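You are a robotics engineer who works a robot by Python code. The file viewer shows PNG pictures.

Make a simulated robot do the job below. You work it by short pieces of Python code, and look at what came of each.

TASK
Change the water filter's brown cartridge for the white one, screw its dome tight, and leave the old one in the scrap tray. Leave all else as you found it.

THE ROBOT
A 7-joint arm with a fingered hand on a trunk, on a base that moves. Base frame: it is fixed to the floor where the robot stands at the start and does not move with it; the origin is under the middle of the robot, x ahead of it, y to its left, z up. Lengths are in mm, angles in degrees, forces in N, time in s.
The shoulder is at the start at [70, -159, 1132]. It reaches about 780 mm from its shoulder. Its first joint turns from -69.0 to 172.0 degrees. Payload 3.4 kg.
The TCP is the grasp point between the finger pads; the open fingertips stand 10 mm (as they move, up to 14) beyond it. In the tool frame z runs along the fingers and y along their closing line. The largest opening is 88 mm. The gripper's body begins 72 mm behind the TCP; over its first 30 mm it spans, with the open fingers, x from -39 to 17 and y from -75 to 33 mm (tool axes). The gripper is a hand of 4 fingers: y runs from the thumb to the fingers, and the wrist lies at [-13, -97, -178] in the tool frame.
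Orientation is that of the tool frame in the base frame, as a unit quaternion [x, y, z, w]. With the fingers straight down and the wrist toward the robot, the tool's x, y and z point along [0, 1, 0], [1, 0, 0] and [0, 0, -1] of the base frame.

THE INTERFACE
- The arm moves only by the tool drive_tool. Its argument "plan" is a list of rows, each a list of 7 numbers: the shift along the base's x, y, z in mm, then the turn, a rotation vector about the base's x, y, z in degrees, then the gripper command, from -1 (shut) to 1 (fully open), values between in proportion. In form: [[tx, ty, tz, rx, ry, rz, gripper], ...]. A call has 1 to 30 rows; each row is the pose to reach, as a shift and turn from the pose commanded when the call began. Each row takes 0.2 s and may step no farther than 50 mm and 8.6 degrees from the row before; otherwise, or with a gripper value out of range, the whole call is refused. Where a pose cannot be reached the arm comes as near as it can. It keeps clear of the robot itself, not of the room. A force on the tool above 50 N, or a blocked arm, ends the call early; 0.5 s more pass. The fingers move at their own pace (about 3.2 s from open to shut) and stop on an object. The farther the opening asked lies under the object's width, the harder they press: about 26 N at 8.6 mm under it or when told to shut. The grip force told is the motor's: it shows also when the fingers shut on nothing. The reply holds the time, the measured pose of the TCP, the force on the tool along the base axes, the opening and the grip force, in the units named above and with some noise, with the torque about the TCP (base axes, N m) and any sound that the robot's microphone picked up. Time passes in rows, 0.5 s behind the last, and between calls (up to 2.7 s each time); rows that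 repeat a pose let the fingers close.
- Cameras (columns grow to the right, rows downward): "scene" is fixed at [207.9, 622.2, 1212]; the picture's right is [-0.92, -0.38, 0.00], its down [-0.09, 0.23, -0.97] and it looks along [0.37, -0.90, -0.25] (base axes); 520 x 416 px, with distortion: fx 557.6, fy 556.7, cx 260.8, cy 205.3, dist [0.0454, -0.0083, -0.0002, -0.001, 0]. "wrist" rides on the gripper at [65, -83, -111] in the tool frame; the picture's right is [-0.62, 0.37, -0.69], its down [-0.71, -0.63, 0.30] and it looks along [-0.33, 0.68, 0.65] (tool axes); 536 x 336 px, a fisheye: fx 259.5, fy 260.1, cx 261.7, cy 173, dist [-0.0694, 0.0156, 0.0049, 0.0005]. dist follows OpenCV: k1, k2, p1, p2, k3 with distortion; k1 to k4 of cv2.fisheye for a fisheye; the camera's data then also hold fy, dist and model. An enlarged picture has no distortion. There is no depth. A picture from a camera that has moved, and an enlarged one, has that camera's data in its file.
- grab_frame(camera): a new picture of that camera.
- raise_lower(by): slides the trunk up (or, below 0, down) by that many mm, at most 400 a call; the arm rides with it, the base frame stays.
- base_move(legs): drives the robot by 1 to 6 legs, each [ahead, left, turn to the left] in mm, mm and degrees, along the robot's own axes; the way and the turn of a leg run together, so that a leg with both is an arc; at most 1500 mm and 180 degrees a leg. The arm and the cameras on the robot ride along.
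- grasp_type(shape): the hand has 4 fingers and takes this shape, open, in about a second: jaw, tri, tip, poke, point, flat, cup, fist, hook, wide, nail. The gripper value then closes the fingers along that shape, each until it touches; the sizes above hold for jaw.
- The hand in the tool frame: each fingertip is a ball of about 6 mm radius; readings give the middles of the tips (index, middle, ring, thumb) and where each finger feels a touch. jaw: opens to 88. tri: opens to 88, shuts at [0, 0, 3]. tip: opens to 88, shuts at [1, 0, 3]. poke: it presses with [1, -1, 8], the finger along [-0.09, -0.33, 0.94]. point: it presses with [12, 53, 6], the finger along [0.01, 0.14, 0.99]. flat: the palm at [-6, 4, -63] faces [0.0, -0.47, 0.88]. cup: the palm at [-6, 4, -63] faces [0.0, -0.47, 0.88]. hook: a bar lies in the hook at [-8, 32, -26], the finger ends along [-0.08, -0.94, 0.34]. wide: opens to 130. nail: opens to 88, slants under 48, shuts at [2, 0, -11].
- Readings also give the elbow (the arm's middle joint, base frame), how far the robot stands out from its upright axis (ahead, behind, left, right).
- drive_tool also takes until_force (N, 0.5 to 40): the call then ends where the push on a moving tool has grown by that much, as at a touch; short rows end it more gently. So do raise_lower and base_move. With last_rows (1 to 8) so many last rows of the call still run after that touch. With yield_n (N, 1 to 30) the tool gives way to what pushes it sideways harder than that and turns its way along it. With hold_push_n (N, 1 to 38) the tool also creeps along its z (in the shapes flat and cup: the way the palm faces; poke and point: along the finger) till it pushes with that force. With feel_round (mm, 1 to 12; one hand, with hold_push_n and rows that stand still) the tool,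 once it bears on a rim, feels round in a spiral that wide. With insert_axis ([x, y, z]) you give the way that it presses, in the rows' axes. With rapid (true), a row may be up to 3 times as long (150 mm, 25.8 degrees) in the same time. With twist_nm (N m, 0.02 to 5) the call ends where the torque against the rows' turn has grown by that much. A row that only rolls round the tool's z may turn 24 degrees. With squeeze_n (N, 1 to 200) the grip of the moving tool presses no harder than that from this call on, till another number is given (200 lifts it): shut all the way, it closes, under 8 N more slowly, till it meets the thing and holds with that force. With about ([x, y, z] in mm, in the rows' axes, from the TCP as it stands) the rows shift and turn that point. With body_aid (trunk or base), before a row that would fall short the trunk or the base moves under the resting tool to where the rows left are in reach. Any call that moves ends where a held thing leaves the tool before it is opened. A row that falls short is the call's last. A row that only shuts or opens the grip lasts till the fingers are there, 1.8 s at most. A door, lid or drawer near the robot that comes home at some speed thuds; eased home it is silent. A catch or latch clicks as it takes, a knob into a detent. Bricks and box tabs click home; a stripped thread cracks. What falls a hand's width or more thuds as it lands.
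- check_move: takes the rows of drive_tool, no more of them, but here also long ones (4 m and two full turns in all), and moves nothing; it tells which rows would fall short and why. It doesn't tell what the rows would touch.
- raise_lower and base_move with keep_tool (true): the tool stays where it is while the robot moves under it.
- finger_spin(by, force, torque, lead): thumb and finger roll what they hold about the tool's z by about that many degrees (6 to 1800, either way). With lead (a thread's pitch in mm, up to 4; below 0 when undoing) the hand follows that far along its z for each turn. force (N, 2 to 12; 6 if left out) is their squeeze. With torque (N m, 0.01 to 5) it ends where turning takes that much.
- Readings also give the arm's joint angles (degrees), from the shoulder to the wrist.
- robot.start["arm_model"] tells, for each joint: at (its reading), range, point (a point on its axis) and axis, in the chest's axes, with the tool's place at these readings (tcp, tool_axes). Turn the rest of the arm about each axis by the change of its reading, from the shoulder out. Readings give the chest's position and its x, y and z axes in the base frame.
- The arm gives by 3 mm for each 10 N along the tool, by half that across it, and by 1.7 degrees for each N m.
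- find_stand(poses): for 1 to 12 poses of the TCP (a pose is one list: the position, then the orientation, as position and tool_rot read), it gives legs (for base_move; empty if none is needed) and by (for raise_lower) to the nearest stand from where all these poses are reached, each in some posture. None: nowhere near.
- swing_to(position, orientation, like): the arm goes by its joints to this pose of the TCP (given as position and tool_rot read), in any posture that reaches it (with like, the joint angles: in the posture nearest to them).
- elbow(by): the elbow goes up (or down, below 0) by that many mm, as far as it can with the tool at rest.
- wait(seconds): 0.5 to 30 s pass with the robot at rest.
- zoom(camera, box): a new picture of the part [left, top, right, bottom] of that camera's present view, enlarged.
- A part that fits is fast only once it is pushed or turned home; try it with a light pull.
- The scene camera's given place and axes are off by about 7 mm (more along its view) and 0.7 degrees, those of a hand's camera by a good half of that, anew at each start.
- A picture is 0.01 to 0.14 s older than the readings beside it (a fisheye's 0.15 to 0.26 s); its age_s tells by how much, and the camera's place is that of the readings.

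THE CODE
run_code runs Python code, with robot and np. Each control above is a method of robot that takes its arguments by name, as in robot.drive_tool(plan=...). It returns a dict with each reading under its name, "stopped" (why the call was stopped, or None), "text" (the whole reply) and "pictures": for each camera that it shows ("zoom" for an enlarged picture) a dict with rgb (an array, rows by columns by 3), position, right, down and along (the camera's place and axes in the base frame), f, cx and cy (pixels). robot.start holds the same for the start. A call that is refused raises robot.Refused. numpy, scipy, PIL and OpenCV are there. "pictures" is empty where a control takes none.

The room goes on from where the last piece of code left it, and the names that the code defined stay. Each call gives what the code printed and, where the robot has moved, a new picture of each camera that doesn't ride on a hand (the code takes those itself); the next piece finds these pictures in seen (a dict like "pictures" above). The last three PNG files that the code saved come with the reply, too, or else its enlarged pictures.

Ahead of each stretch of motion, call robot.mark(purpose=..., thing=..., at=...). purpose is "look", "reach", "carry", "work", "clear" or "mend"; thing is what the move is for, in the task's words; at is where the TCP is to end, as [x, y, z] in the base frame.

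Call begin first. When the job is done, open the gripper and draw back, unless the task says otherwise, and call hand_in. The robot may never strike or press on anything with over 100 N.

Request:
begin()

```text
The code runs in /workdir/runs/start0.
time_s: 0.0
position: [325.6, -520.4, 1061.0]
tool_rot: [0.707, 0.707, 0.0, 0.0]
ft_force: [0.2, 0.0, -0.2]
ft_torque: [0.03, -0.02, 0.01]
width: 87.5
gripper_force: 0.0
shape: jaw
fingertips: [[4.4, 48.4, 2.9], [-9.1, 50.1, 2.3], [-23.8, 49.7, 0.2], [0.0, -50.1, 0.9]]
joint angles: [127.9, 113.0, 87.6, 98.2, -90.6, -88.5, -14.8]
elbow: [3.9, -426.8, 1081.1]
trunk travel left (down, up): [-755.0, 85.0]
robot x, y, heading: [0.7, 1.7, 0.1]
stands out: [390.0, 225.0, 224.0, 575.0]
chest position: [-1.1, -2.7, 1131.2]
chest axes: [[1.0, 0.0, 0.0003], [0.0, 1.0, 0.0021], [-0.0003, -0.0021, 1.0]]
at 0 s; pictures: scene
```

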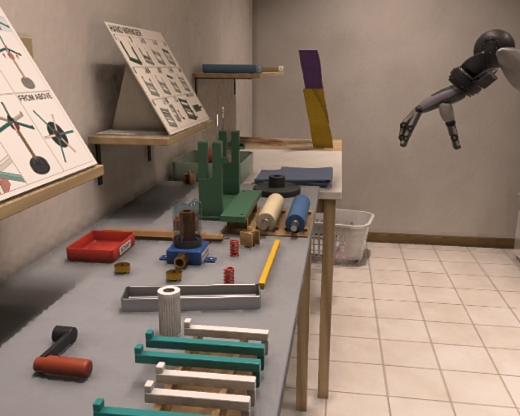

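```python
print(robot.start.keys())
print(robot.start['text'])
print(robot.start['arm_model'])
from PIL import Image
import cv2
def save(p,name,s=1):
    im=Image.fromarray(np.asarray(p['rgb']).astype(np.uint8))
    if s!=1: im=im.resize((int(im.width*s),int(im.height*s)),Image.LANCZOS)
    im.save(name)
r=robot.zoom(camera='scene',box=[50,170,310,378]);z1=r['pictures']['zoom'];save(z1,'z1.png');print(r['text'],{k:v for k,v in z1.items() if k!='rgb'},z1['rgb'].shape)
r=robot.zoom(camera='scene',box=[135,195,245,290]);z2=r['pictures']['zoom'];save(z2,'z2.png')
r=robot.grab_frame(camera='wrist');w=r['pictures']['wrist'];save(w,'w.png',2);print({k:v for k,v in w.items() if k!='rgb'})
```

```text
dict_keys(['stopped', 'text', 'time_s', 'position', 'tool_rot', 'ft_force', 'ft_torque', 'width', 'gripper_force', 'shape', 'fingertips', 'joint angles', 'elbow', 'trunk travel left (down, up)', 'robot x, y, heading', 'stands out', 'chest position', 'chest axes', 'pictures', 'arm_model'])
time_s: 0.0
position: [325.6, -520.4, 1061.0]
tool_rot: [0.707, 0.707, 0.0, 0.0]
ft_force: [0.2, 0.0, -0.2]
ft_torque: [0.03, -0.02, 0.01]
width: 87.5
gripper_force: 0.0
shape: jaw
fingertips: [[4.4, 48.4, 2.9], [-9.1, 50.1, 2.3], [-23.8, 49.7, 0.2], [0.0, -50.1, 0.9]]
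joint angles: [127.9, 113.0, 87.6, 98.2, -90.6, -88.5, -14.8]
elbow: [3.9, -426.8, 1081.1]
trunk travel left (down, up): [-755.0, 85.0]
robot x, y, heading: [0.7, 1.7, 0.1]
stands out: [390.0, 225.0, 224.0, 575.0]
chest position: [-1.1, -2.7, 1131.2]
chest axes: [[1.0, 0.0, 0.0003], [0.0, 1.0, 0.0021], [-0.0003, -0.0021, 1.0]]
{'at': [127.92, 112.96, 87.61, 98.18, -90.64, -88.51, -14.79], 'range': [[-66.0, 170.0], [-23.0, 147.0], [-147.0, 147.0], [2.0, 144.0], [-164.0, 164.0], [-115.0, 115.0], [-172.0, 172.0]], 'point': [[70.4, -89.8, 0.4], [70.4, -156.5, 0.6], [44.5, -233.8, -19.4], [5.7, -425.2, -50.7], [73.8, -476.6, -2.8], [230.3, -527.0, 108.8], [263.4, -527.2, 64.9]], 'axis': [[0.0, -1.0, 0.0021], [0.6143, -0.0016, -0.7891], [-0.3079, -0.9212, -0.2378], [-0.5835, -0.0146, 0.812], [0.7877, -0.2537, 0.5615], [-0.2043, -0.9673, -0.1504], [0.6016, -0.0028, -0.7988]], 'slides': [False, False, False, False, False, False, False], 'tcp': [327.1, -515.0, -69.0], 'tool_axes': [[0.0004, 1.0, -0.0032], [1.0, -0.0004, -0.0003], [-0.0003, -0.0032, -1.0]]}
2.01 times; it has an f, cx and cy of its own {'position': array([ 207.9,  622.2, 1212. ]), 'right': array([-0.9236, -0.3833,  0.    ]), 'down': array([-0.0945,  0.2277, -0.9691]), 'along': array([ 0.3715, -0.8951, -0.2465]), 'f': 1120.9, 'cx': 420.7, 'cy': 70.9, 'age_s': 0.039} (417, 520, 3)
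{'position': array([ 243. , -454.2, 1172.8]), 'right': array([ 0.3691, -0.6192,  0.693 ]), 'down': array([-0.6298, -0.715 , -0.3035]), 'along': array([ 0.6835, -0.3244, -0.6539]), 'f': 259.5, 'cx': 261.7, 'cy': 173.0, 'fy': 260.1, 'dist': array([-0.0694,  0.0156,  0.0049,  0.0005]), 'model': 'fisheye', 'age_s': 0.219}
at 0 s; pictures: z1.png, z2.png, w.png
```

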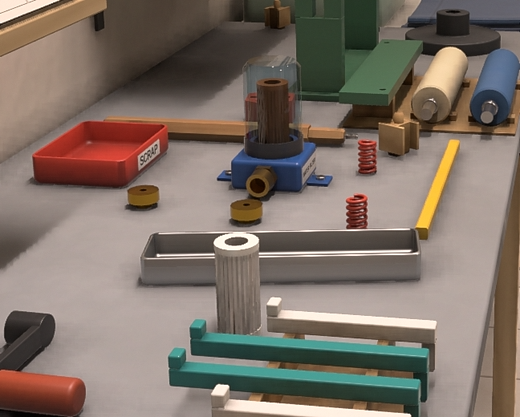

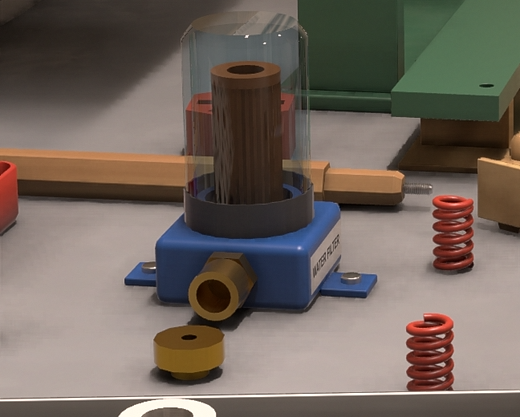

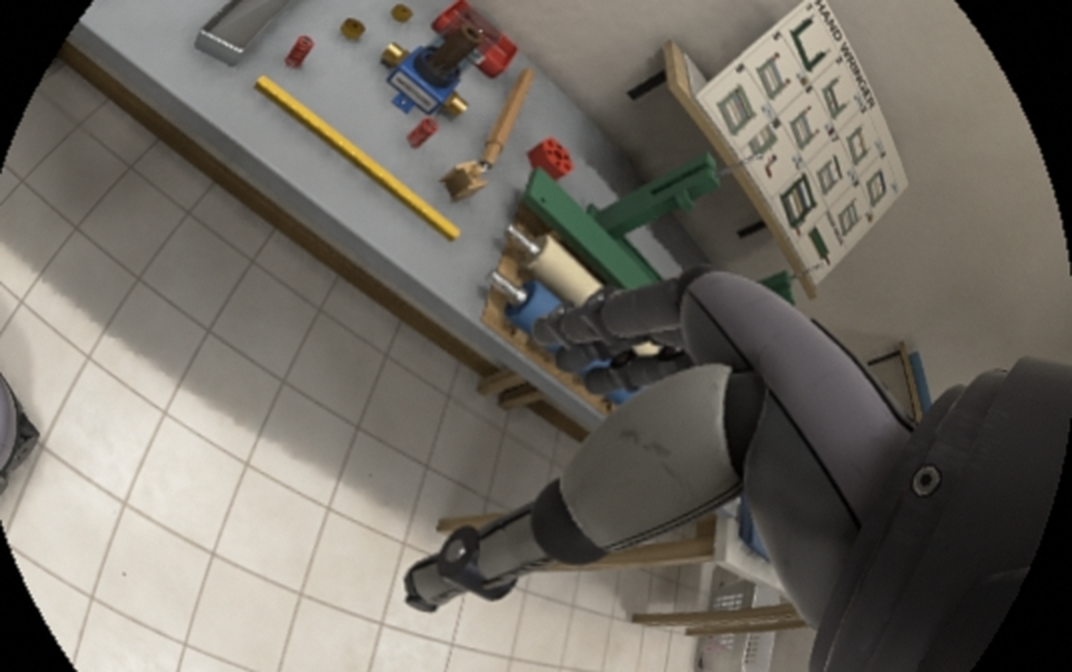

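```python
from scipy.spatial.transform import Rotation as R
from scipy.optimize import least_squares
np.set_printoptions(precision=1,suppress=True)
def ray(p,u,v):
    if 'dist' in p and p.get('dist') is not None:
        K=np.array([[p['f'],0,p['cx']],[0,p.get('fy',p['f']),p['cy']],[0,0,1]])
        pt=np.array([[[u,v]]],float)
        if p.get('model')=='fisheye': n=cv2.fisheye.undistortPoints(pt,K,np.array(p['dist'],float))[0,0]
        else: n=cv2.undistortPoints(pt,K,np.array(p['dist'],float))[0,0]
    else: n=[(u-p['cx'])/p['f'],(v-p['cy'])/p['f']]
    d=n[0]*np.array(p['right'])+n[1]*np.array(p['down'])+np.array(p['along'])
    return np.array(p['position'],float),d/np.linalg.norm(d)
def proj(p,X):
    X=np.atleast_2d(X)-np.array(p['position'])
    c=np.stack([X@p['right'],X@p['down'],X@p['along']],1)
    if 'dist' in p and p.get('dist') is not None:
        K=np.array([[p['f'],0,p['cx']],[0,p.get('fy',p['f']),p['cy']],[0,0,1]])
        if p.get('model')=='fisheye': return cv2.fisheye.projectPoints(c[None],np.zeros(3),np.zeros(3),K,np.array(p['dist'],float))[0][0]
        return cv2.projectPoints(c,np.zeros(3),np.zeros(3),K,np.array(p['dist'],float))[0][:,0]
    return np.stack([c[:,0]/c[:,2]*p['f']+p['cx'],c[:,1]/c[:,2]*p['f']+p['cy']],1)
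def onz(p,u,v,z):
    o,d=ray(p,u,v);return o+d*(z-o[2])/d[2]
def tri(*obs):
    A=np.zeros((3,3));b=np.zeros(3);rs=[ray(*o) for o in obs]
    for o,d in rs:
        M=np.eye(3)-np.outer(d,d);A+=M;b+=M@o
    X=np.linalg.solve(A,b)
    return X,[round(float(np.linalg.norm(np.cross(X-o,d))),1) for o,d in rs]
def zoom(cam,box,name,s=2):
    p=robot.zoom(camera=cam,box=[int(b) for b in box])['pictures']['zoom'];save(p,name,s);return p
w0=w
wz1=zoom('wrist',[170,0,280,75],'a.png')
wz2=zoom('wrist',[80,0,230,100],'b.png')
z3=zoom('scene',[135,195,245,283],'c.png')
print(wz1['rgb'].shape,z3['rgb'].shape)
```

```text
(536, 536, 3) (417, 520, 3)
at 0 s; pictures: a.png, b.png, c.png
```

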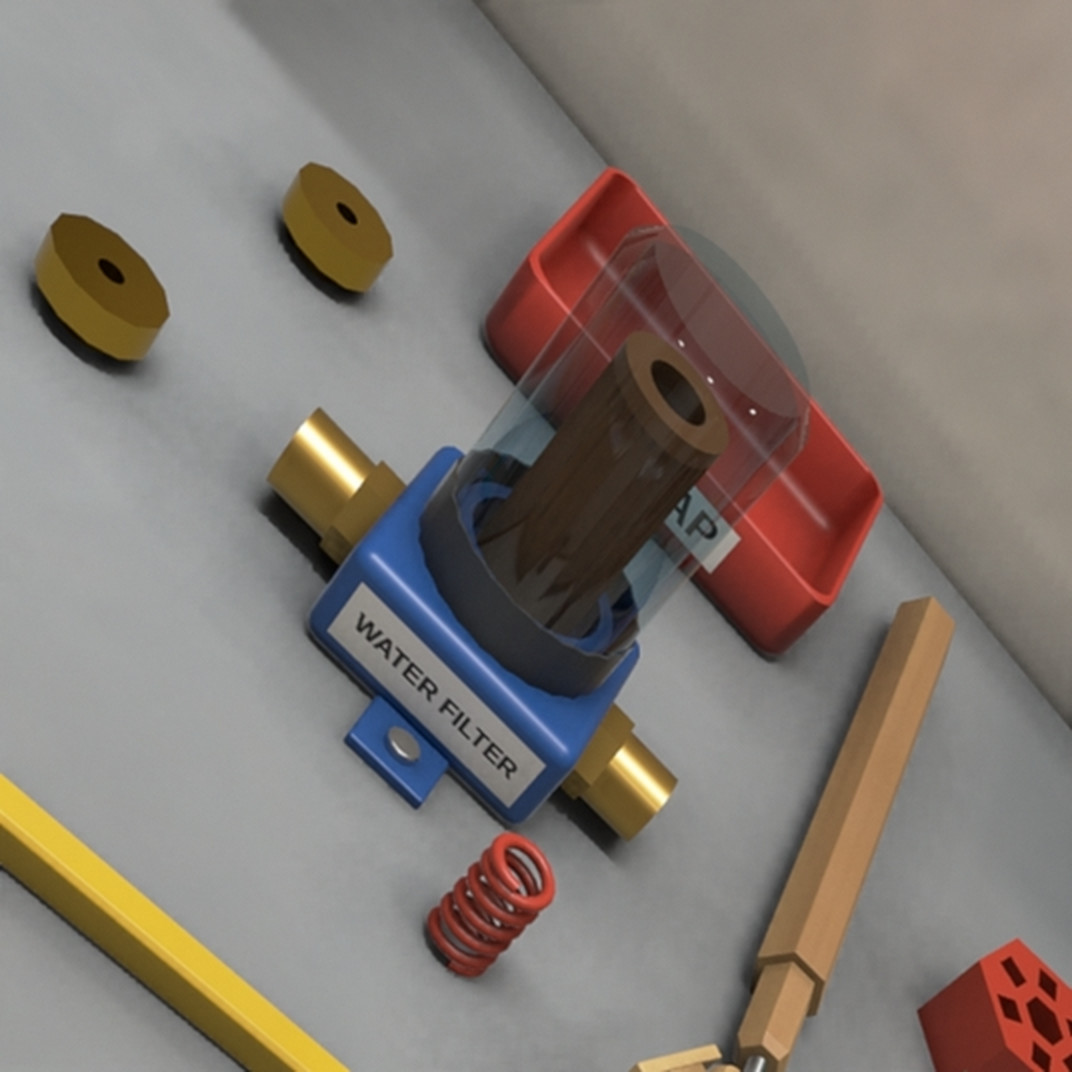

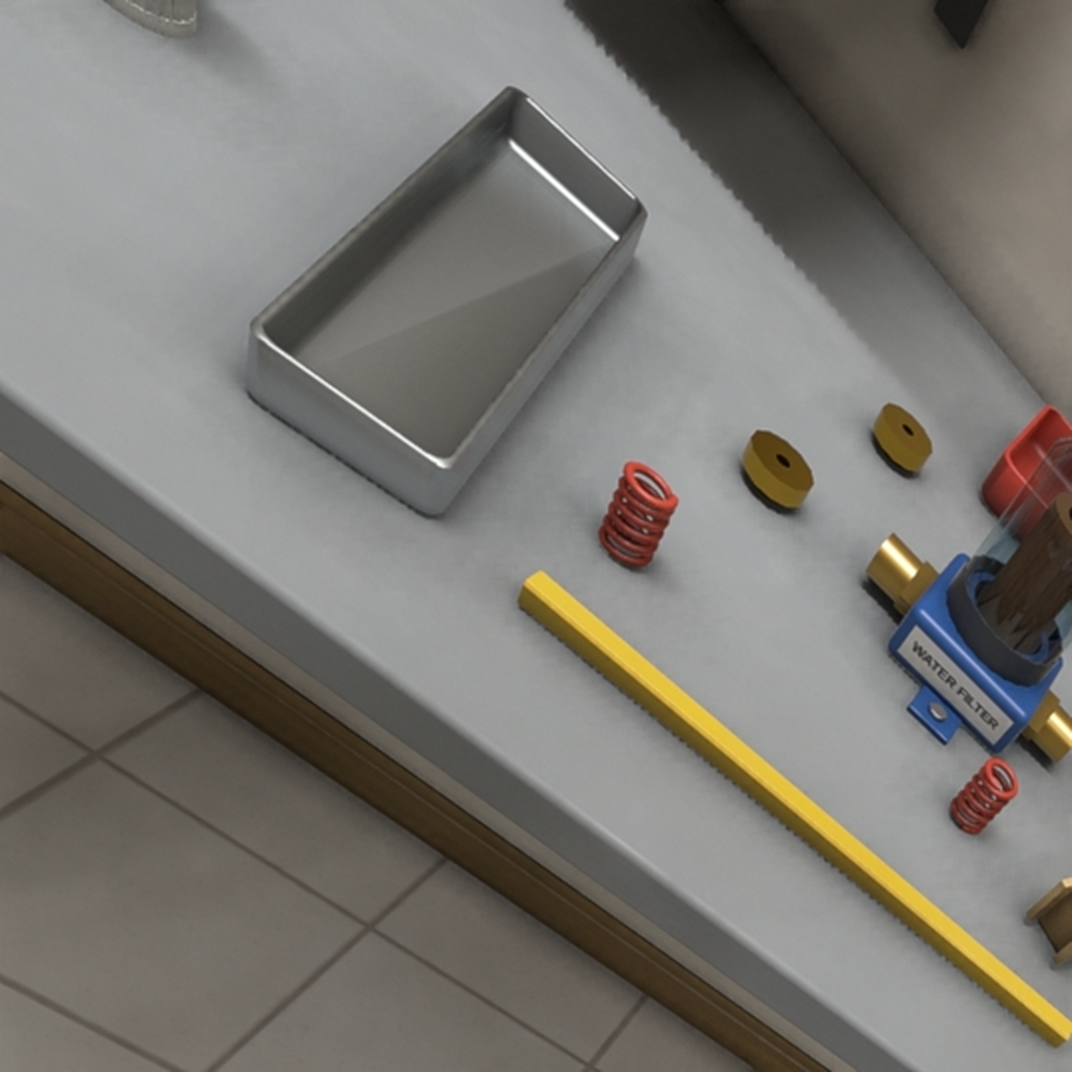

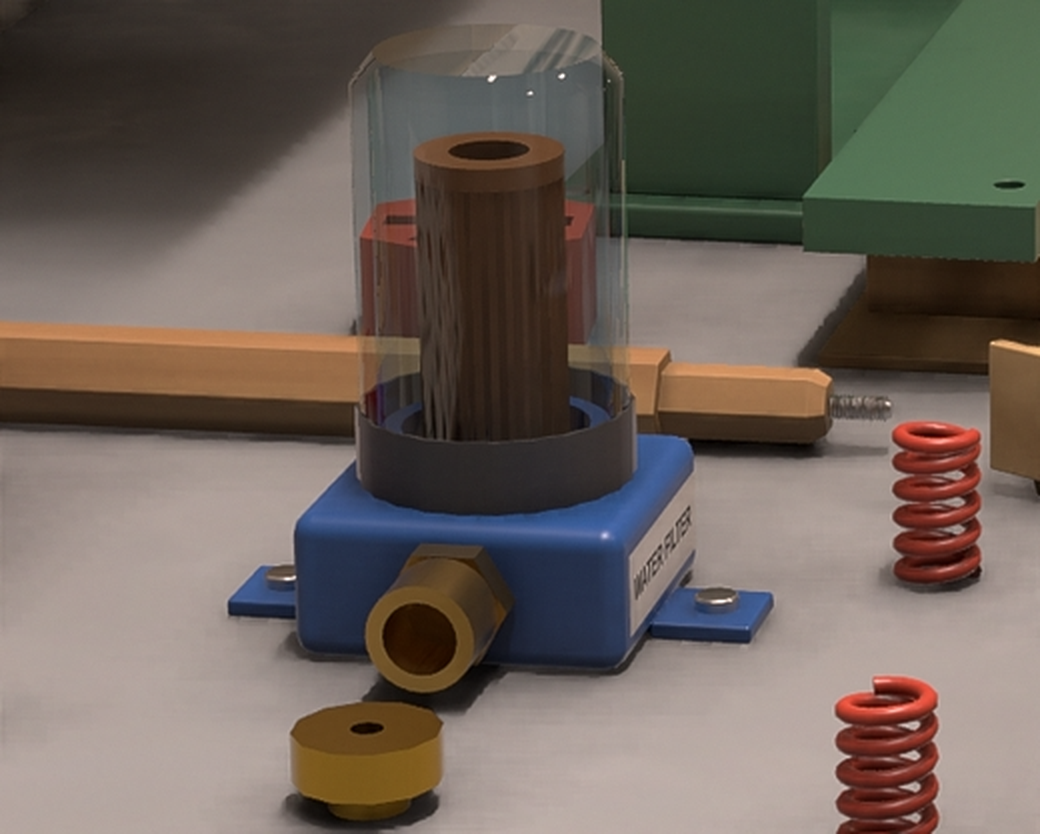

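```python
def T2(a,pa,b,pb): return tri((a,pa[0]/2-.25,pa[1]/2-.25),(b,pb[0]/2-.25,pb[1]/2-.25))
print('cart top',T2(wz1,(677,393),z3,(489,150)))
print('screw',T2(wz1,(404,742),z3,(716,596)))
print('nut1 hole',T2(wz1,(111,270),z3,(367,728)))
print('spring top',T2(wz1,(524,868),z3,(936,435)))
print('tab corner',T2(wz1,(347,738),z3,(751,630)),T2(wz1,(418,803),z3,(773,593)))
print('dome top',T2(wz1,(730,312),z3,(487,50)))
z4=zoom('scene',[115,265,215,345],'a.png')
z5=zoom('scene',[55,210,165,298],'b.png')
z6=zoom('scene',[0,100,330,364],'c.png')
```

```text
cart top (array([ 766. , -330.7,  922.9]), [0.7, 0.7])
screw (array([ 720.5, -342.7,  824.6]), [1.2, 1.2])
nut1 hole (array([ 734.4, -221.8,  834.5]), [0.6, 0.6])
spring top (array([ 689.6, -389.6,  851.5]), [1.6, 1.6])
tab corner (array([ 707.7, -334.6,  820.9]), [0.8, 0.8]) (array([ 713.4, -356.3,  821.4]), [0.8, 0.8])
dome top (array([ 764.8, -329. ,  945.8]), [1.0, 1.0])
at 0 s; pictures: a.png, b.png, c.png
```

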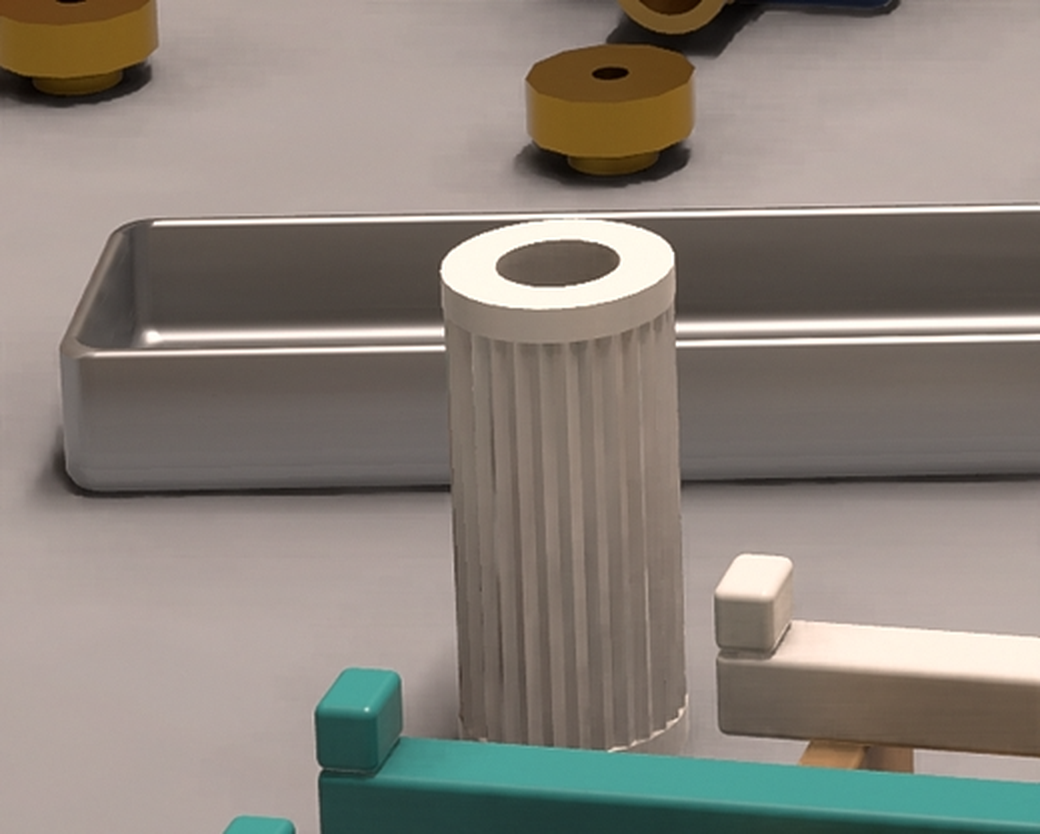

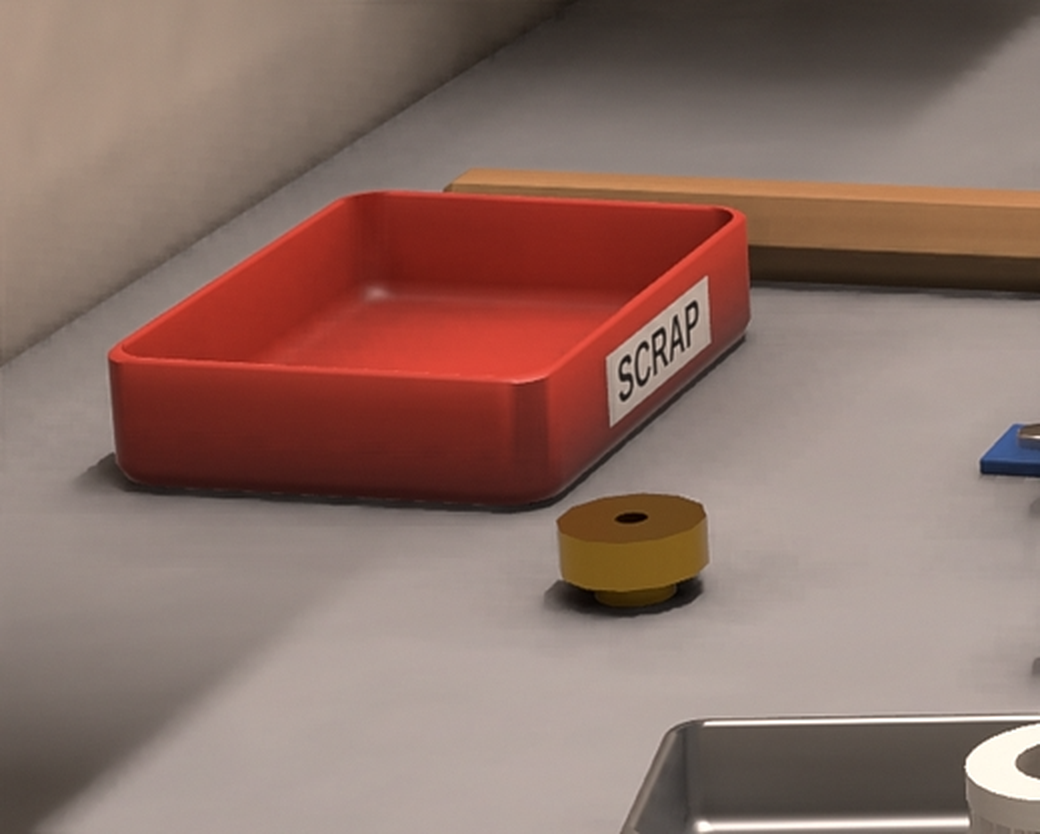

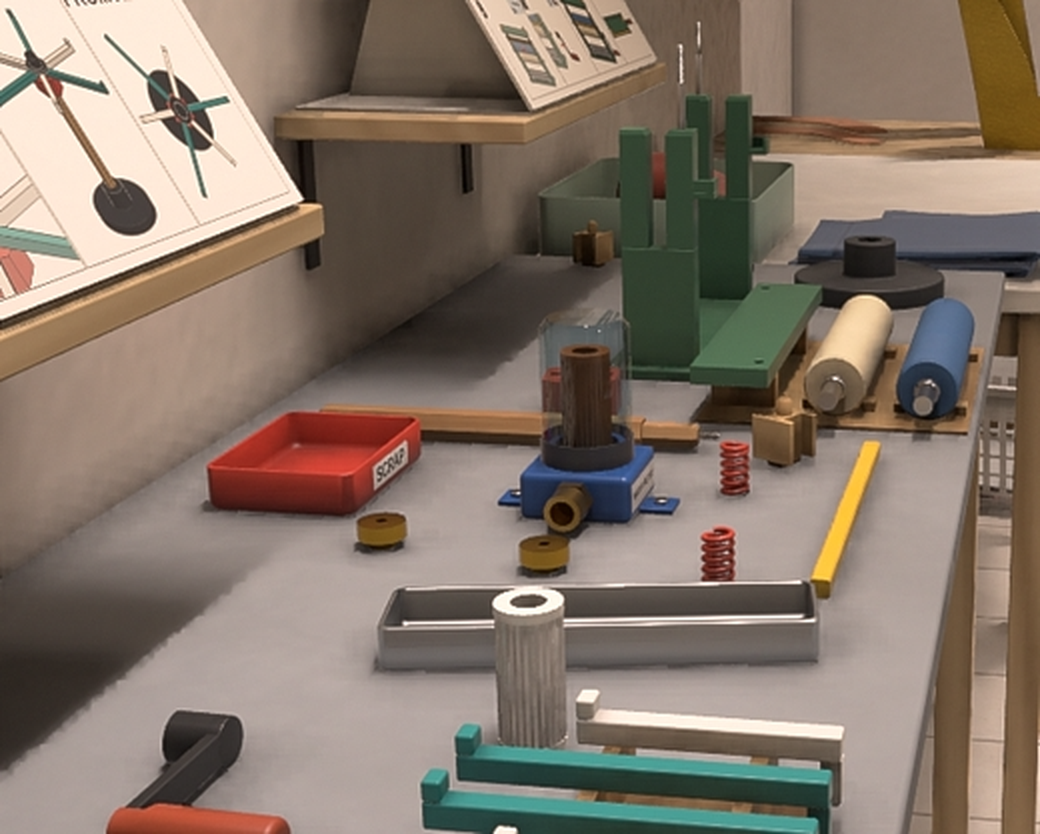

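```python
def Z2(p,u,v,z): return onz(p,u/2-.25,v/2-.25,z)
def size(p,X,px): return px/2/p['f']*((np.array(X)-p['position'])@p['along'])
F=np.array([766,-330.7,922.9])
print('cart dia',size(z3,F,565-414),'dome',size(z3,F,627-350),'collar',size(z3,F-[0,0,70],637-356),'bore',size(z3,F,80))
def zat(p,u,v,xy):
    o,d=ray(p,u/2-.25,v/2-.25);t=((np.array(xy)-o[:2])@d[:2])/(d[:2]@d[:2]);return (o+t*d)
print('collar top',zat(z3,496,403,F[:2]),'collar bottom',zat(z3,497,472,F[:2]))
for z in (885,890,895,900): 
    X=Z2(z4,558,263,z);print('white',X,size(z4,X,676-441),zat(z4,575,730,X[:2]))
print('scrap',[Z2(z5,*q,817) for q in [(112,487),(548,508),(752,333)]])
print('scrap rim',[Z2(z5,*q,845) for q in [(103,360),(548,383),(750,207),(352,190)]])
print('steel',T2(wz2,(252,325),z6,(821,622)),T2(wz2,(447,472),z6,(813,582)),T2(wz2,(513,85),z6,(377,627)),T2(wz2,(650,210),z6,(393,586)))
print('edge',[Z2(z6,*q,817) for q in [(1003,275),(975,450),(912,830)]])
print('wall',[Z2(z6,*q,817) for q in [(0,580),(500,262)]])
print('yellow',[Z2(z6,*q,825) for q in [(872,443),(822,583)]])
print('spring2',T2(wz2,(652,485),z6,(718,534)))
print('nut2',T2(wz2,(908,430),z6,(381,521)))
print('white bottom in wrist',Z2(wz2,160,32,817))
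print('green',[Z2(z6,*q,817) for q in [(628,380),(700,385)]])
s0=robot.start['pictures']['scene']
print('shelf corner',tri((w0,668/2,42/2),(s0,89,137)),tri((w0,668/2,85/2),(s0,166,141)))
```

```text
cart dia 32.34067451355239 dome 59.326932716913994 collar 61.10138898584192 bore 17.13413219261054
collar top [ 766.1 -330.6  865.5] collar bottom [ 766.3 -330.5  849.8]
white [630.7 -40.  885. ] 33.498147165722514 [631.1 -39.7 812. ]
white [624.3 -29.9 890. ] 32.98594308061973 [624.7 -29.6 818.2]
white [617.8 -19.7 895. ] 32.473738995516925 [618.2 -19.5 824.3]
white [611.3  -9.6 900. ] 31.96153491041414 [611.7  -9.4 830.4]
scrap [array([ 991. , -227.6,  817. ]), array([ 895.5, -253.1,  817. ]), array([ 924.7, -369.9,  817. ])]
scrap rim [array([ 992.7, -230.2,  845. ]), array([ 894.3, -254.4,  845. ]), array([ 929.6, -378.9,  845. ]), array([1025.8, -354. ,  845. ])]
steel (array([ 535.6, -165.2,  842.3]), [2.6, 2.6]) (array([ 559.5, -213.9,  841.2]), [1.1, 1.1]) (array([738.1, -66. , 842.5]), [1.1, 1.1]) (array([ 763.2, -114.5,  842.7]), [1.0, 1.0])
edge [array([  721.1, -1114.4,   817. ]), array([ 569. , -540.6,  817. ]), array([433.5, -25.6, 817. ])]
wall [array([1022. ,  -86.9,  817. ]), array([1241.6, -969.2,  817. ])]
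yellow [array([ 634.6, -504.2,  825. ]), array([ 567.9, -249.3,  825. ])]
spring2 (array([ 627.5, -235.6,  851.8]), [1.0, 1.0])
nut2 (array([ 846.2, -216. ,  834.4]), [0.1, 0.1])
white bottom in wrist [621.9 -41.1 817. ]
green [array([ 889.1, -608.5,  817. ]), array([ 827.7, -617.8,  817. ])]
shelf corner (array([1112.9, -472.9, 1034.3]), [3.4, 3.4]) (array([ 924.6, -517.6, 1028.7]), [3.9, 3.9])
at 0 s; pictures: none, as the robot has not moved
```

```python
am=robot.start['arm_model']
AT=np.array(am['at']);RG=np.array(am['range']);PT=np.array(am['point']);AX=np.array(am['axis']);AX/=np.linalg.norm(AX,axis=1)[:,None]
TC=np.array(am['tcp']);TA=np.array(am['tool_axes']).T
def fk(q):
    Rm=np.eye(3);t=np.zeros(3);pts=[]
    for i in range(7):
        pts.append(Rm@PT[i]+t)
        Ri=R.from_rotvec(AX[i]*np.radians(q[i]-AT[i])).as_matrix()
        t=t+Rm@(PT[i]-Ri@PT[i]);Rm=Rm@Ri
    return Rm@TC+t,Rm@TA,np.array(pts)
R0=R.from_matrix(np.array([[0,1,0],[1,0,0],[0,0,-1.]]).T)
def ori(yaw,pitch=0): return R.from_euler('z',yaw,degrees=True)*R.from_euler('y',-pitch,degrees=True)*R0
print(np.linalg.norm(PT[3]-PT[1]),np.linalg.norm(PT[5]-PT[3]),TA.T@(PT[5]-TC),TA.T@AX[6])
print('left shelf',[Z2(z6,*q,1030) for q in [(322,205),(0,340)]],'right',[Z2(z6,*q,1030) for q in [(523,115),(277,112),(665,65)]])
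def pose(p,yaw,pitch=0): return list(map(float,p))+list(map(float,ori(yaw,pitch).as_quat()))
for ps in ([pose([766,-331,925],y) for y in (-40,15,70)]+[pose([624,-30,870],15),pose([950,-305,880],15),pose([766,-331,1030],15)],[pose([766,-331,925],y) for y in (-40,15,70,120)]+[pose([624,-30,870],15)]):
    print(robot.find_stand(poses=ps)['text'])
z7=zoom('scene',[250,150,520,416],'a.png')
z8=zoom('scene',[380,20,520,160],'b.png')
wz3=zoom('wrist',[0,100,160,330],'c.png')
```

```text
281.10046246849186 293.68120471014146 [ -12.6  -96.8 -177.7] [-0.   0.6  0.8]
left shelf [array([ 868.4, -209.1, 1030. ]), array([ 790. ,  100.8, 1030. ])] right [array([ 981.9, -613.1, 1030. ]), array([1179.9, -552.1, 1030. ]), array([ 1064.7, -1023.6,  1030. ])]
legs: [[300.0, -150.0, 0.0], [0.0, 0.0, 15.0]]
by: 0.0
legs: [[300.0, -150.0, 0.0]]
by: 0.0
at 0 s; pictures: scene, a.png, b.png, c.png
```

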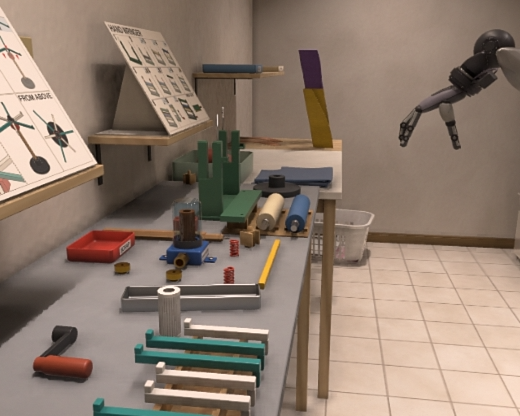

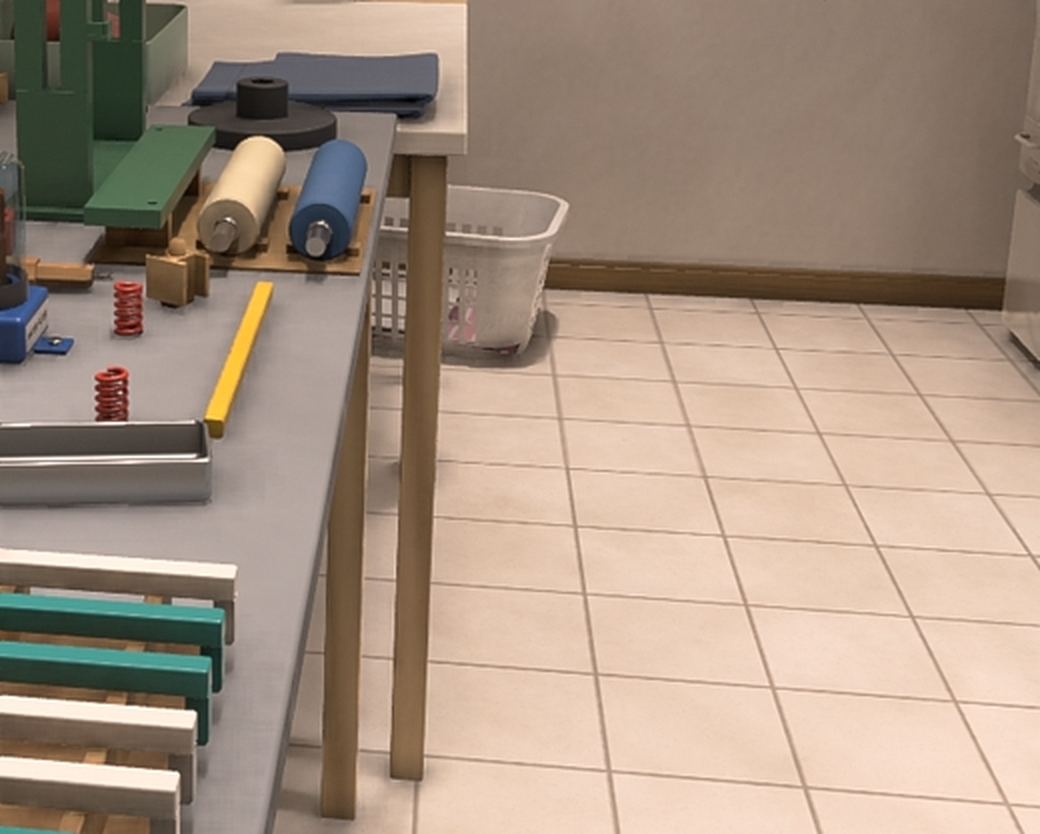

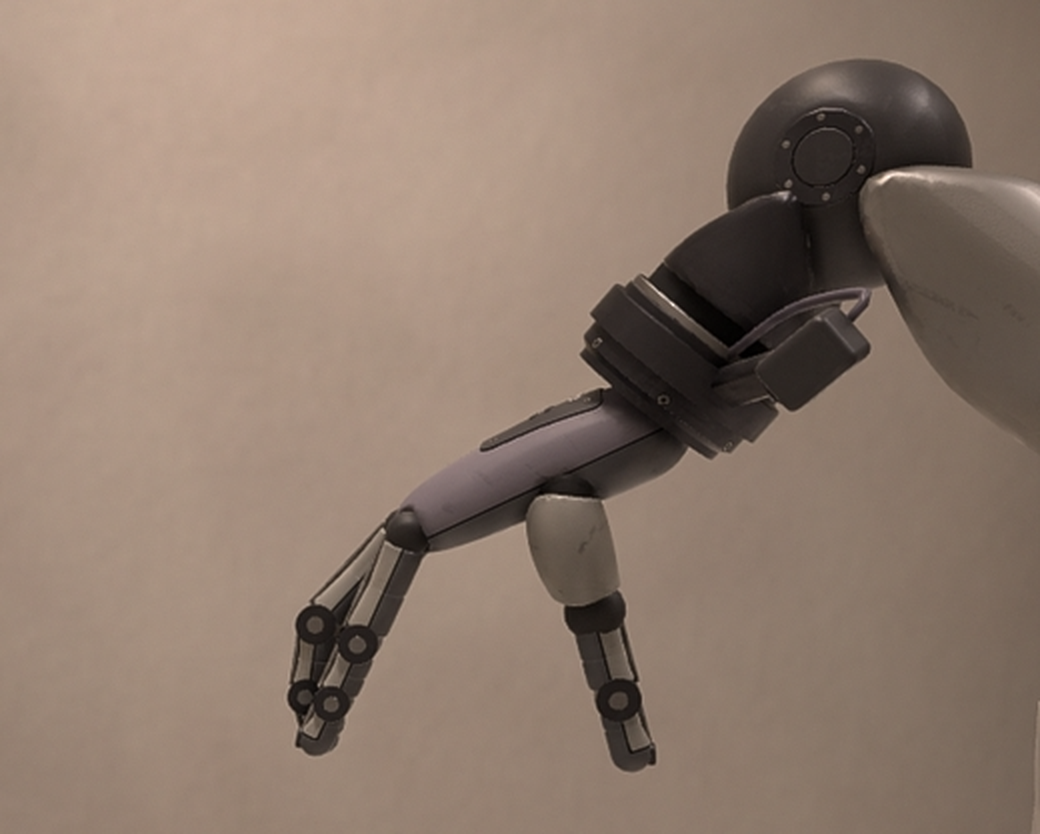

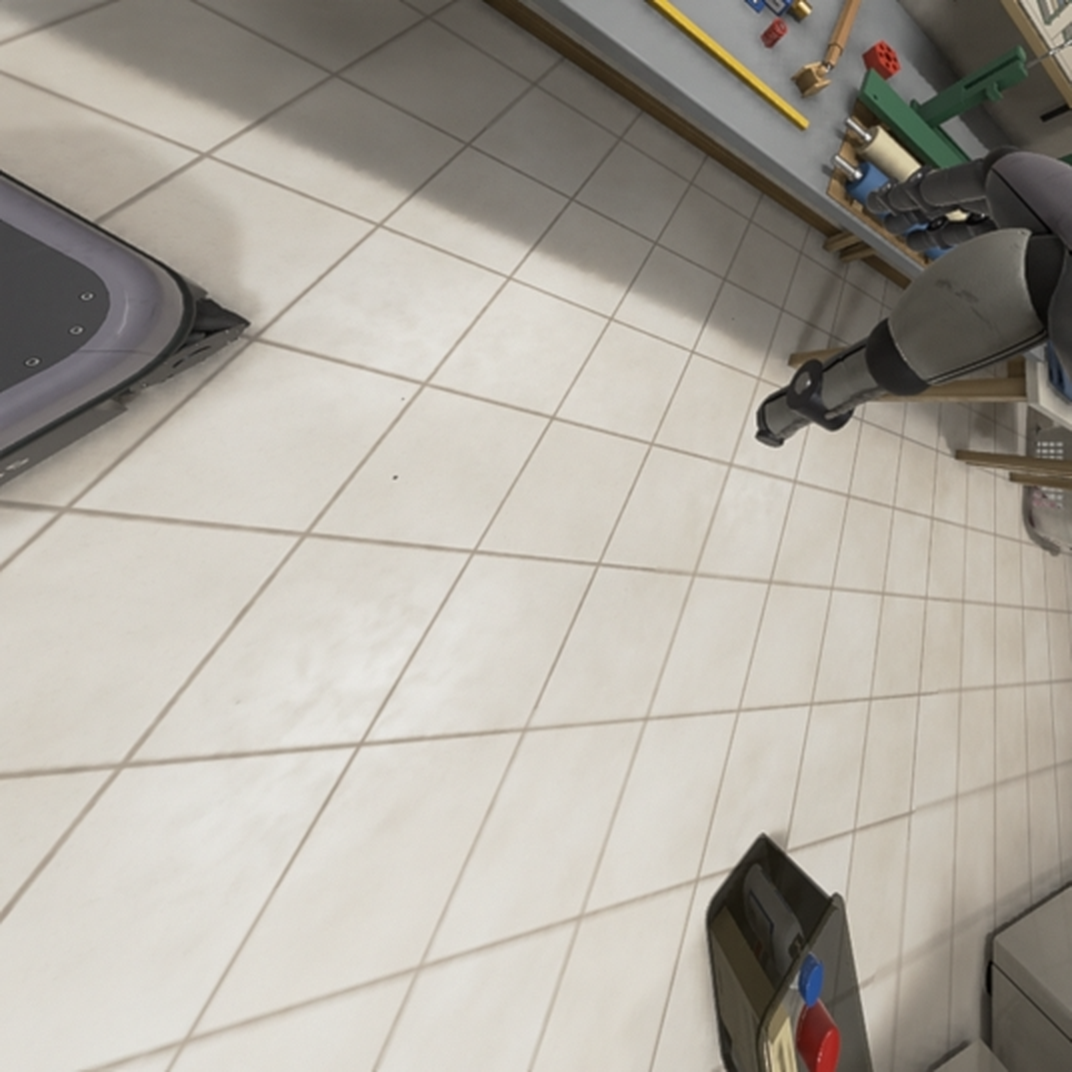

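```python
U=np.array([.967,.254]);V=np.array([-.254,.967])
def ik(p,Rt,base,q0,h=1131.2):
    Rb=R.from_euler('z',base[2],degrees=True)
    pl=Rb.inv().apply(np.array(p)-[base[0],base[1],h]);Rl=(Rb.inv()*Rt)
    def f(q):
        t,M,pts=fk(q)
        return np.r_[t-pl,200*(R.from_matrix(M)*Rl.inv()).as_rotvec(),0.02*(q-q0),0.01*(pts[3][2]+70)]
    s=least_squares(f,np.clip(q0,RG[:,0]+4,RG[:,1]-4),bounds=(RG[:,0]+3,RG[:,1]-3),max_nfev=30)
    return s.x,np.linalg.norm(s.fun[:6]),Rb.apply(fk(s.x)[2][3])+[base[0],base[1],h]
for u,v,h in [(-480,150,1131),(-480,230,1131),(-480,190,1190)]:
    b=np.r_[F[:2]+u*U+v*V,15]
    print('stand',b,h)
    q1,e,el=ik([766,-331,930],ori(15),b,AT,h)
    for sgn in (1,-1):
        q=q1
        for y in range(15,15+sgn*181,sgn*30):
            q,e,el=ik([766,-331,930],ori(y),b,q,h);print(y,q,round(e,1),el)
            if e>3:break
    print('scrap',ik([955,-305,880],ori(15),b,q1,h))
    print('white',ik([624,-30,875],ori(50),b,q1,h))
```

```text
stand [ 263.7 -307.6   15. ] 1131
15 [  77.3   66.1   99.2  125.5 -128.2  -72.6   63.8] 0.0 [ 567.4 -641.3 1106.1]
45 [  69.7   70.4  108.2  119.8 -109.2  -57.4   21.7] 0.0 [ 549.3 -656.4 1099. ]
75 [ 62.8  66.4 118.1 108.2 -84.7 -61.6 -24.3] 0.0 [ 557.9 -645.8 1082.4]
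105 [ 63.1  57.1 121.8  94.  -72.4 -79.4 -58.6] 0.0 [ 584.6 -613.2 1067.3]
135 [ 67.4  46.4 120.4  80.2 -70.1 -99.3 -85.3] 0.0 [ 613.6 -568.2 1064.4]
165 [  77.2   38.6  107.4   70.3  -68.4 -112.  -112.1] 0.0 [ 635.5 -528.9 1087.8]
195 [  94.7   32.2   77.    68.   -60.5 -112.  -142.5] 0.0 [ 647.3 -496.7 1146. ]
15 [  77.3   66.1   99.2  125.5 -128.2  -72.6   63.8] 0.0 [ 567.4 -641.3 1106.1]
-15 [  72.2   55.2  105.1  123.3 -135.4  -98.3   91.7] 0.0 [ 597.3 -601.9 1083.3]
-45 [  83.7   45.6   92.7  114.  -125.3 -112.   122.2] 0.0 [ 626.5 -558.6 1109.7]
-75 [  98.7   36.1   75.1  100.6 -101.9 -112.   151.3] 0.0 [ 641.4 -516.1 1161. ]
-105 [115.6  22.2  47.7  86.2 -68.3 -98.9 169. ] 0.1 [ 635.  -459.3 1229.8]
-135 [124.3   0.9  13.4  74.1 -23.  -88.1 169. ] 0.0 [ 610.  -374.5 1266.4]
-165 [120.1 -14.7 -18.5  67.9  20.3 -93.5 169. ] 0.0 [ 597.4 -315.8 1244.7]
scrap (array([  77.9,   38. ,   96.5,   67.4, -119.6,  -54. ,   37. ]), np.float64(0.022349683865390692), array([ 636.4, -525. , 1085.3]))
white (array([  77.5,   11.4,   87.1,  105.5, -136.7,  -70.6,   66. ]), np.float64(0.008009900633385907), array([ 643. , -396.7, 1069.6]))
stand [ 243.4 -230.2   15. ] 1131
15 [  87.2   79.1   88.3  122.7 -121.1  -61.    51.9] 0.0 [ 499.5 -602.4 1127.3]
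45 [ 80.7  81.   95.5 114.4 -95.3 -50.3   4.3] 0.0 [ 491.  -607.3 1123.3]
75 [ 71.9  75.6 106.8 101.3 -71.1 -60.4 -41.2] 0.0 [ 511.  -594.  1110.1]
105 [ 68.5  65.  114.5  86.6 -64.1 -81.9 -72. ] 0.0 [ 546.2 -562.3 1091.1]
135 [  70.7   53.5  116.    73.4  -66.8 -103.2  -97. ] 0.0 [ 580.6 -519.1 1082.1]
165 [  85.3   46.3   93.5   65.6  -63.5 -112.  -125.3] 0.0 [ 605.  -484.5 1116. ]
195 [  99.7   39.3   67.6   66.6  -60.8 -112.  -154.2] 0.0 [ 616.2 -454.6 1160.6]
15 [  87.2   79.1   88.3  122.7 -121.1  -61.    51.9] 0.0 [ 499.5 -602.4 1127.3]
-15 [  78.7   70.5   97.7  123.5 -131.5  -85.3   84.5] 0.0 [ 532.2 -578.  1112.4]
-45 [  72.7   58.8  105.5  116.5 -132.5 -109.   108.8] 0.0 [ 567.6 -538.5 1089.3]
-75 [  95.5   49.9   78.9  104.1 -110.8 -112.   140.7] 0.0 [ 596.8 -500.5 1145.8]
-105 [ 103.    41.7   67.4   89.5  -89.7 -112.   163.9] 0.0 [ 610.4 -466.  1172.2]
-135 [123.5  17.2  19.2  75.7 -39.8 -90.6 169. ] 0.1 [ 602.8 -372.1 1258.1]
-165 [120.9   0.8 -11.6  66.5   3.7 -91.6 169. ] 0.0 [ 600.1 -306.6 1250.9]
scrap (array([  80.1,   44.5,   92.7,   62.6, -108.8,  -48.3,   24.5]), np.float64(0.026693043183457152), array([ 606.5, -477. , 1095.7]))
white (array([  78.7,   28. ,   85.7,  118.3, -136.2,  -67.2,   63.9]), np.float64(0.008029229250108811), array([ 625.5, -399.9, 1078.4]))
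stand [ 253.6 -268.9   15. ] 1190
15 [  83.2   71.5   81.   122.3 -134.1  -58.2   65.2] 0.0 [ 538.8 -619.8 1173. ]
45 [  77.5   75.    88.2  115.4 -108.9  -42.8   16.4] 0.0 [ 524.2 -630.5 1168.6]
75 [ 73.7  71.3  94.3 103.1 -75.7 -48.8 -37.6] 0.0 [ 537.2 -619.7 1160.5]
105 [ 69.4  62.1 102.7  88.6 -64.1 -69.9 -72.3] 0.0 [ 565.3 -590.  1142.3]
135 [ 70.8  51.1 104.5  75.1 -64.6 -91.3 -98.1] 0.0 [ 596.  -546.8 1132.8]
165 [  73.4   41.4  102.9   66.   -71.3 -107.9 -122.5] 0.0 [ 617.5 -503.6 1131.7]
195 [  83.2   35.9   85.5   65.3  -72.6 -112.  -148.3] 0.0 [ 631.6 -475.7 1159.8]
15 [  83.2   71.5   81.   122.3 -134.1  -58.2   65.2] 0.0 [ 538.8 -619.8 1173. ]
-15 [  75.4   62.5   90.   121.6 -139.8  -84.    94.5] 0.0 [ 567.3 -590.1 1152.2]
-45 [  71.5   51.7   96.   113.6 -136.  -105.6  118.1] 0.0 [ 594.5 -548.7 1131.7]
-75 [  82.7   43.    84.3  100.7 -117.  -112.   146.3] 0.0 [ 620.3 -508.7 1159.7]
-105 [  89.2   36.4   76.2   86.   -96.2 -112.   169. ] 0.9 [ 632.5 -478.1 1180.5]
-135 [116.6   6.6  13.4  73.1 -29.9 -82.4 169. ] 0.1 [ 621.3 -359.  1290.6]
-165 [112.8  -6.9 -15.4  65.3  13.6 -86.7 169. ] 0.0 [ 613.8 -307.5 1272.9]
scrap (array([  78.5,   38.6,   83.6,   60.3, -111.7,  -40.6,   34.1]), np.float64(0.033583490175897054), array([ 624.4, -489.6, 1140.5]))
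white (array([  77.9,   17.7,   76.1,  107.9, -142.8,  -61. ,   71.9]), np.float64(0.007374095754431214), array([ 635.5, -389.4, 1126.1]))
at 0 s; pictures: none, as the robot has not moved
```

```python
wz4=zoom('wrist',[270,30,430,170],'a.png')
z9=zoom('scene',[170,90,290,186],'b.png')
print(tri((w0,716/2,181/2),(z6,681/2,131/2)),tri((w0,708/2,160/2),(z6,635/2,131/2)))
```

```text
(array([ 853.5, -643.5, 1020.4]), [1.0, 1.0]) (array([ 884. , -623. , 1020.4]), [0.0, 0.0])
at 0 s; pictures: a.png, b.png
```

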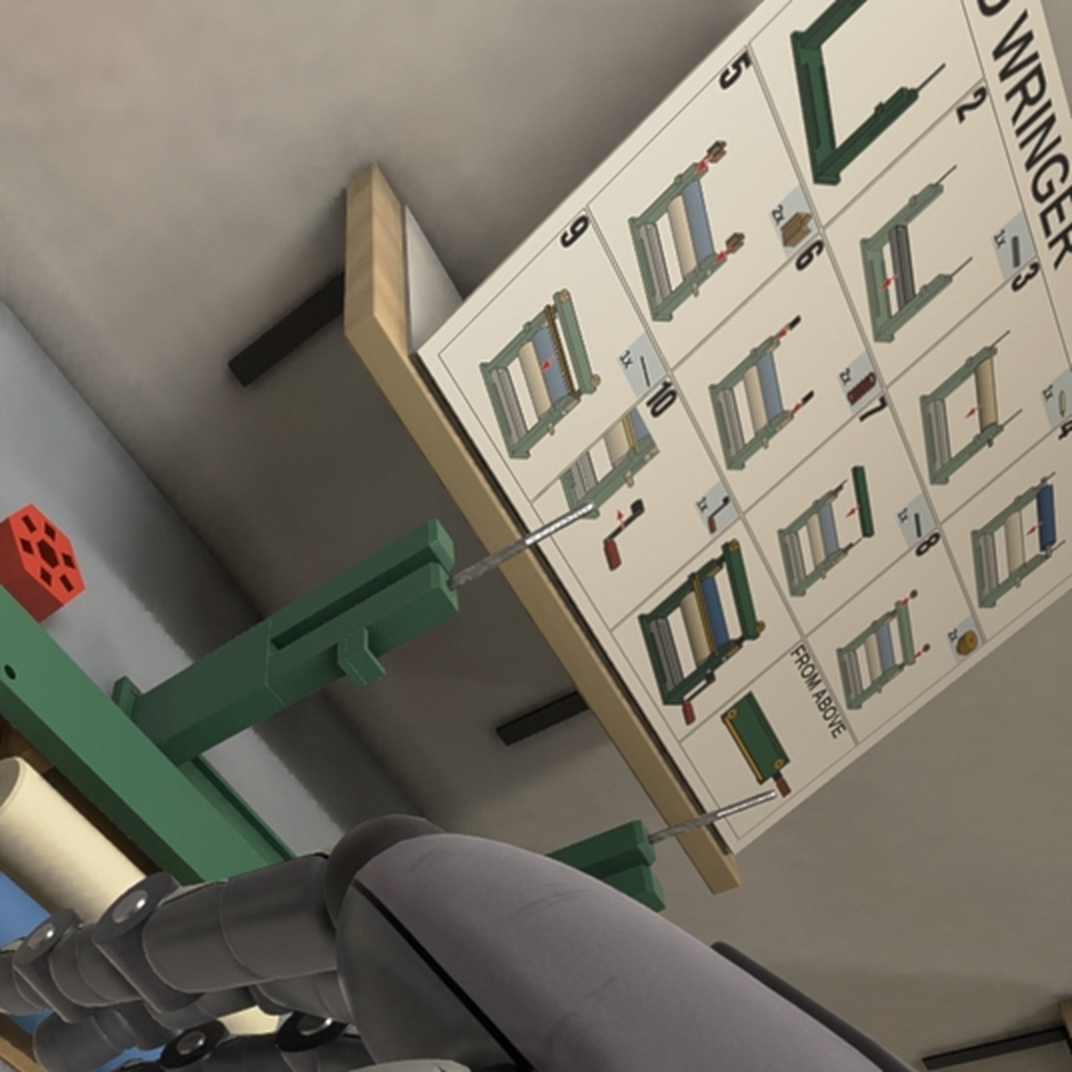

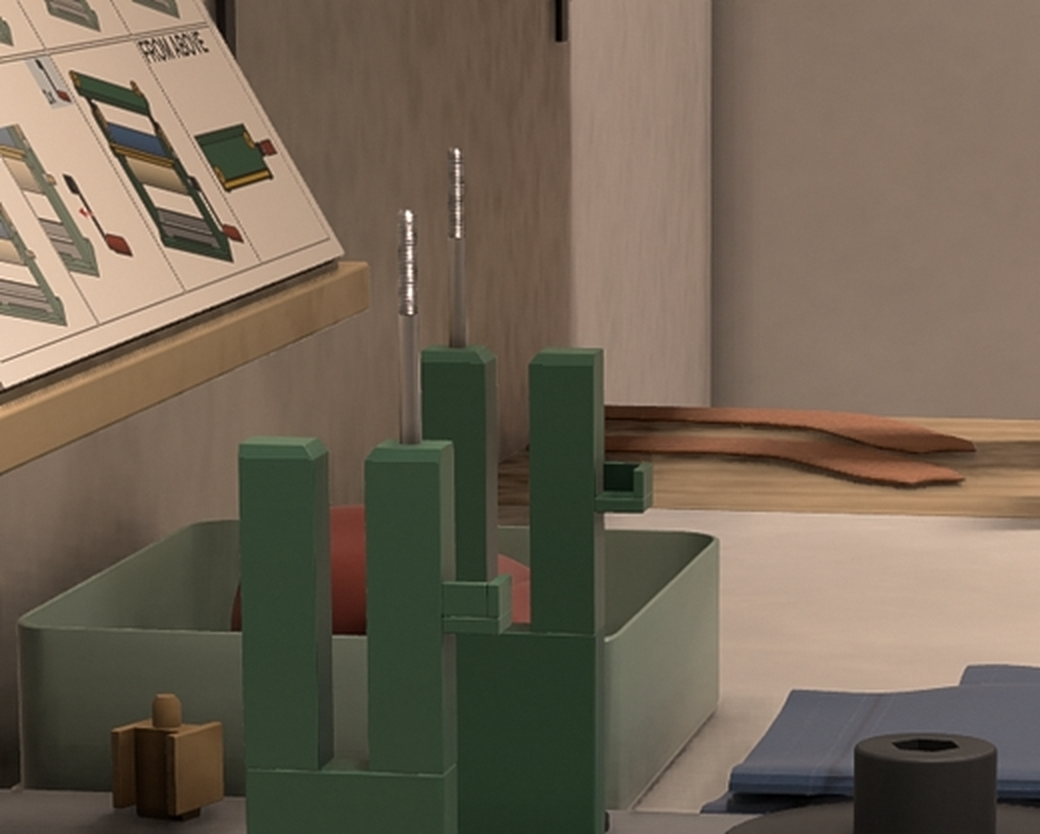

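```python
def show(r):
    print({k:r.get(k) for k in ('stopped','time_s','position','tool_rot','ft_force','ft_torque','width','gripper_force')})
robot.mark(purpose='reach',thing="water filter's dome",at=[698,-673,1061])
r=robot.base_move(legs=[[215,-286,15]]);print(r['text']);last=r
```

```text
time_s: 2.6
position: [695.9, -676.6, 1060.1]
tool_rot: [0.611, 0.792, 0.0, -0.001]
ft_force: [0.4, -0.2, -0.3]
ft_torque: [-0.01, 0.0, -0.02]
width: 87.6
gripper_force: 0.1
shape: jaw
fingertips: [[4.4, 48.4, 2.9], [-9.1, 50.1, 2.3], [-23.8, 49.7, 0.2], [0.0, -50.1, 0.9]]
joint angles: [127.9, 112.9, 87.6, 98.1, -90.6, -88.5, -14.8]
elbow: [360.0, -670.4, 1079.3]
trunk travel left (down, up): [-755.0, 85.0]
robot x, y, heading: [247.2, -257.4, 14.7]
stands out: [391.0, 233.0, 263.0, 576.0]
chest position: [248.5, -260.1, 1132.2]
chest axes: [[0.9674, 0.2533, 0.0001], [-0.2533, 0.9674, 0.0025], [0.0006, -0.0024, 1.0]]
at 3 s; pictures: scene
```

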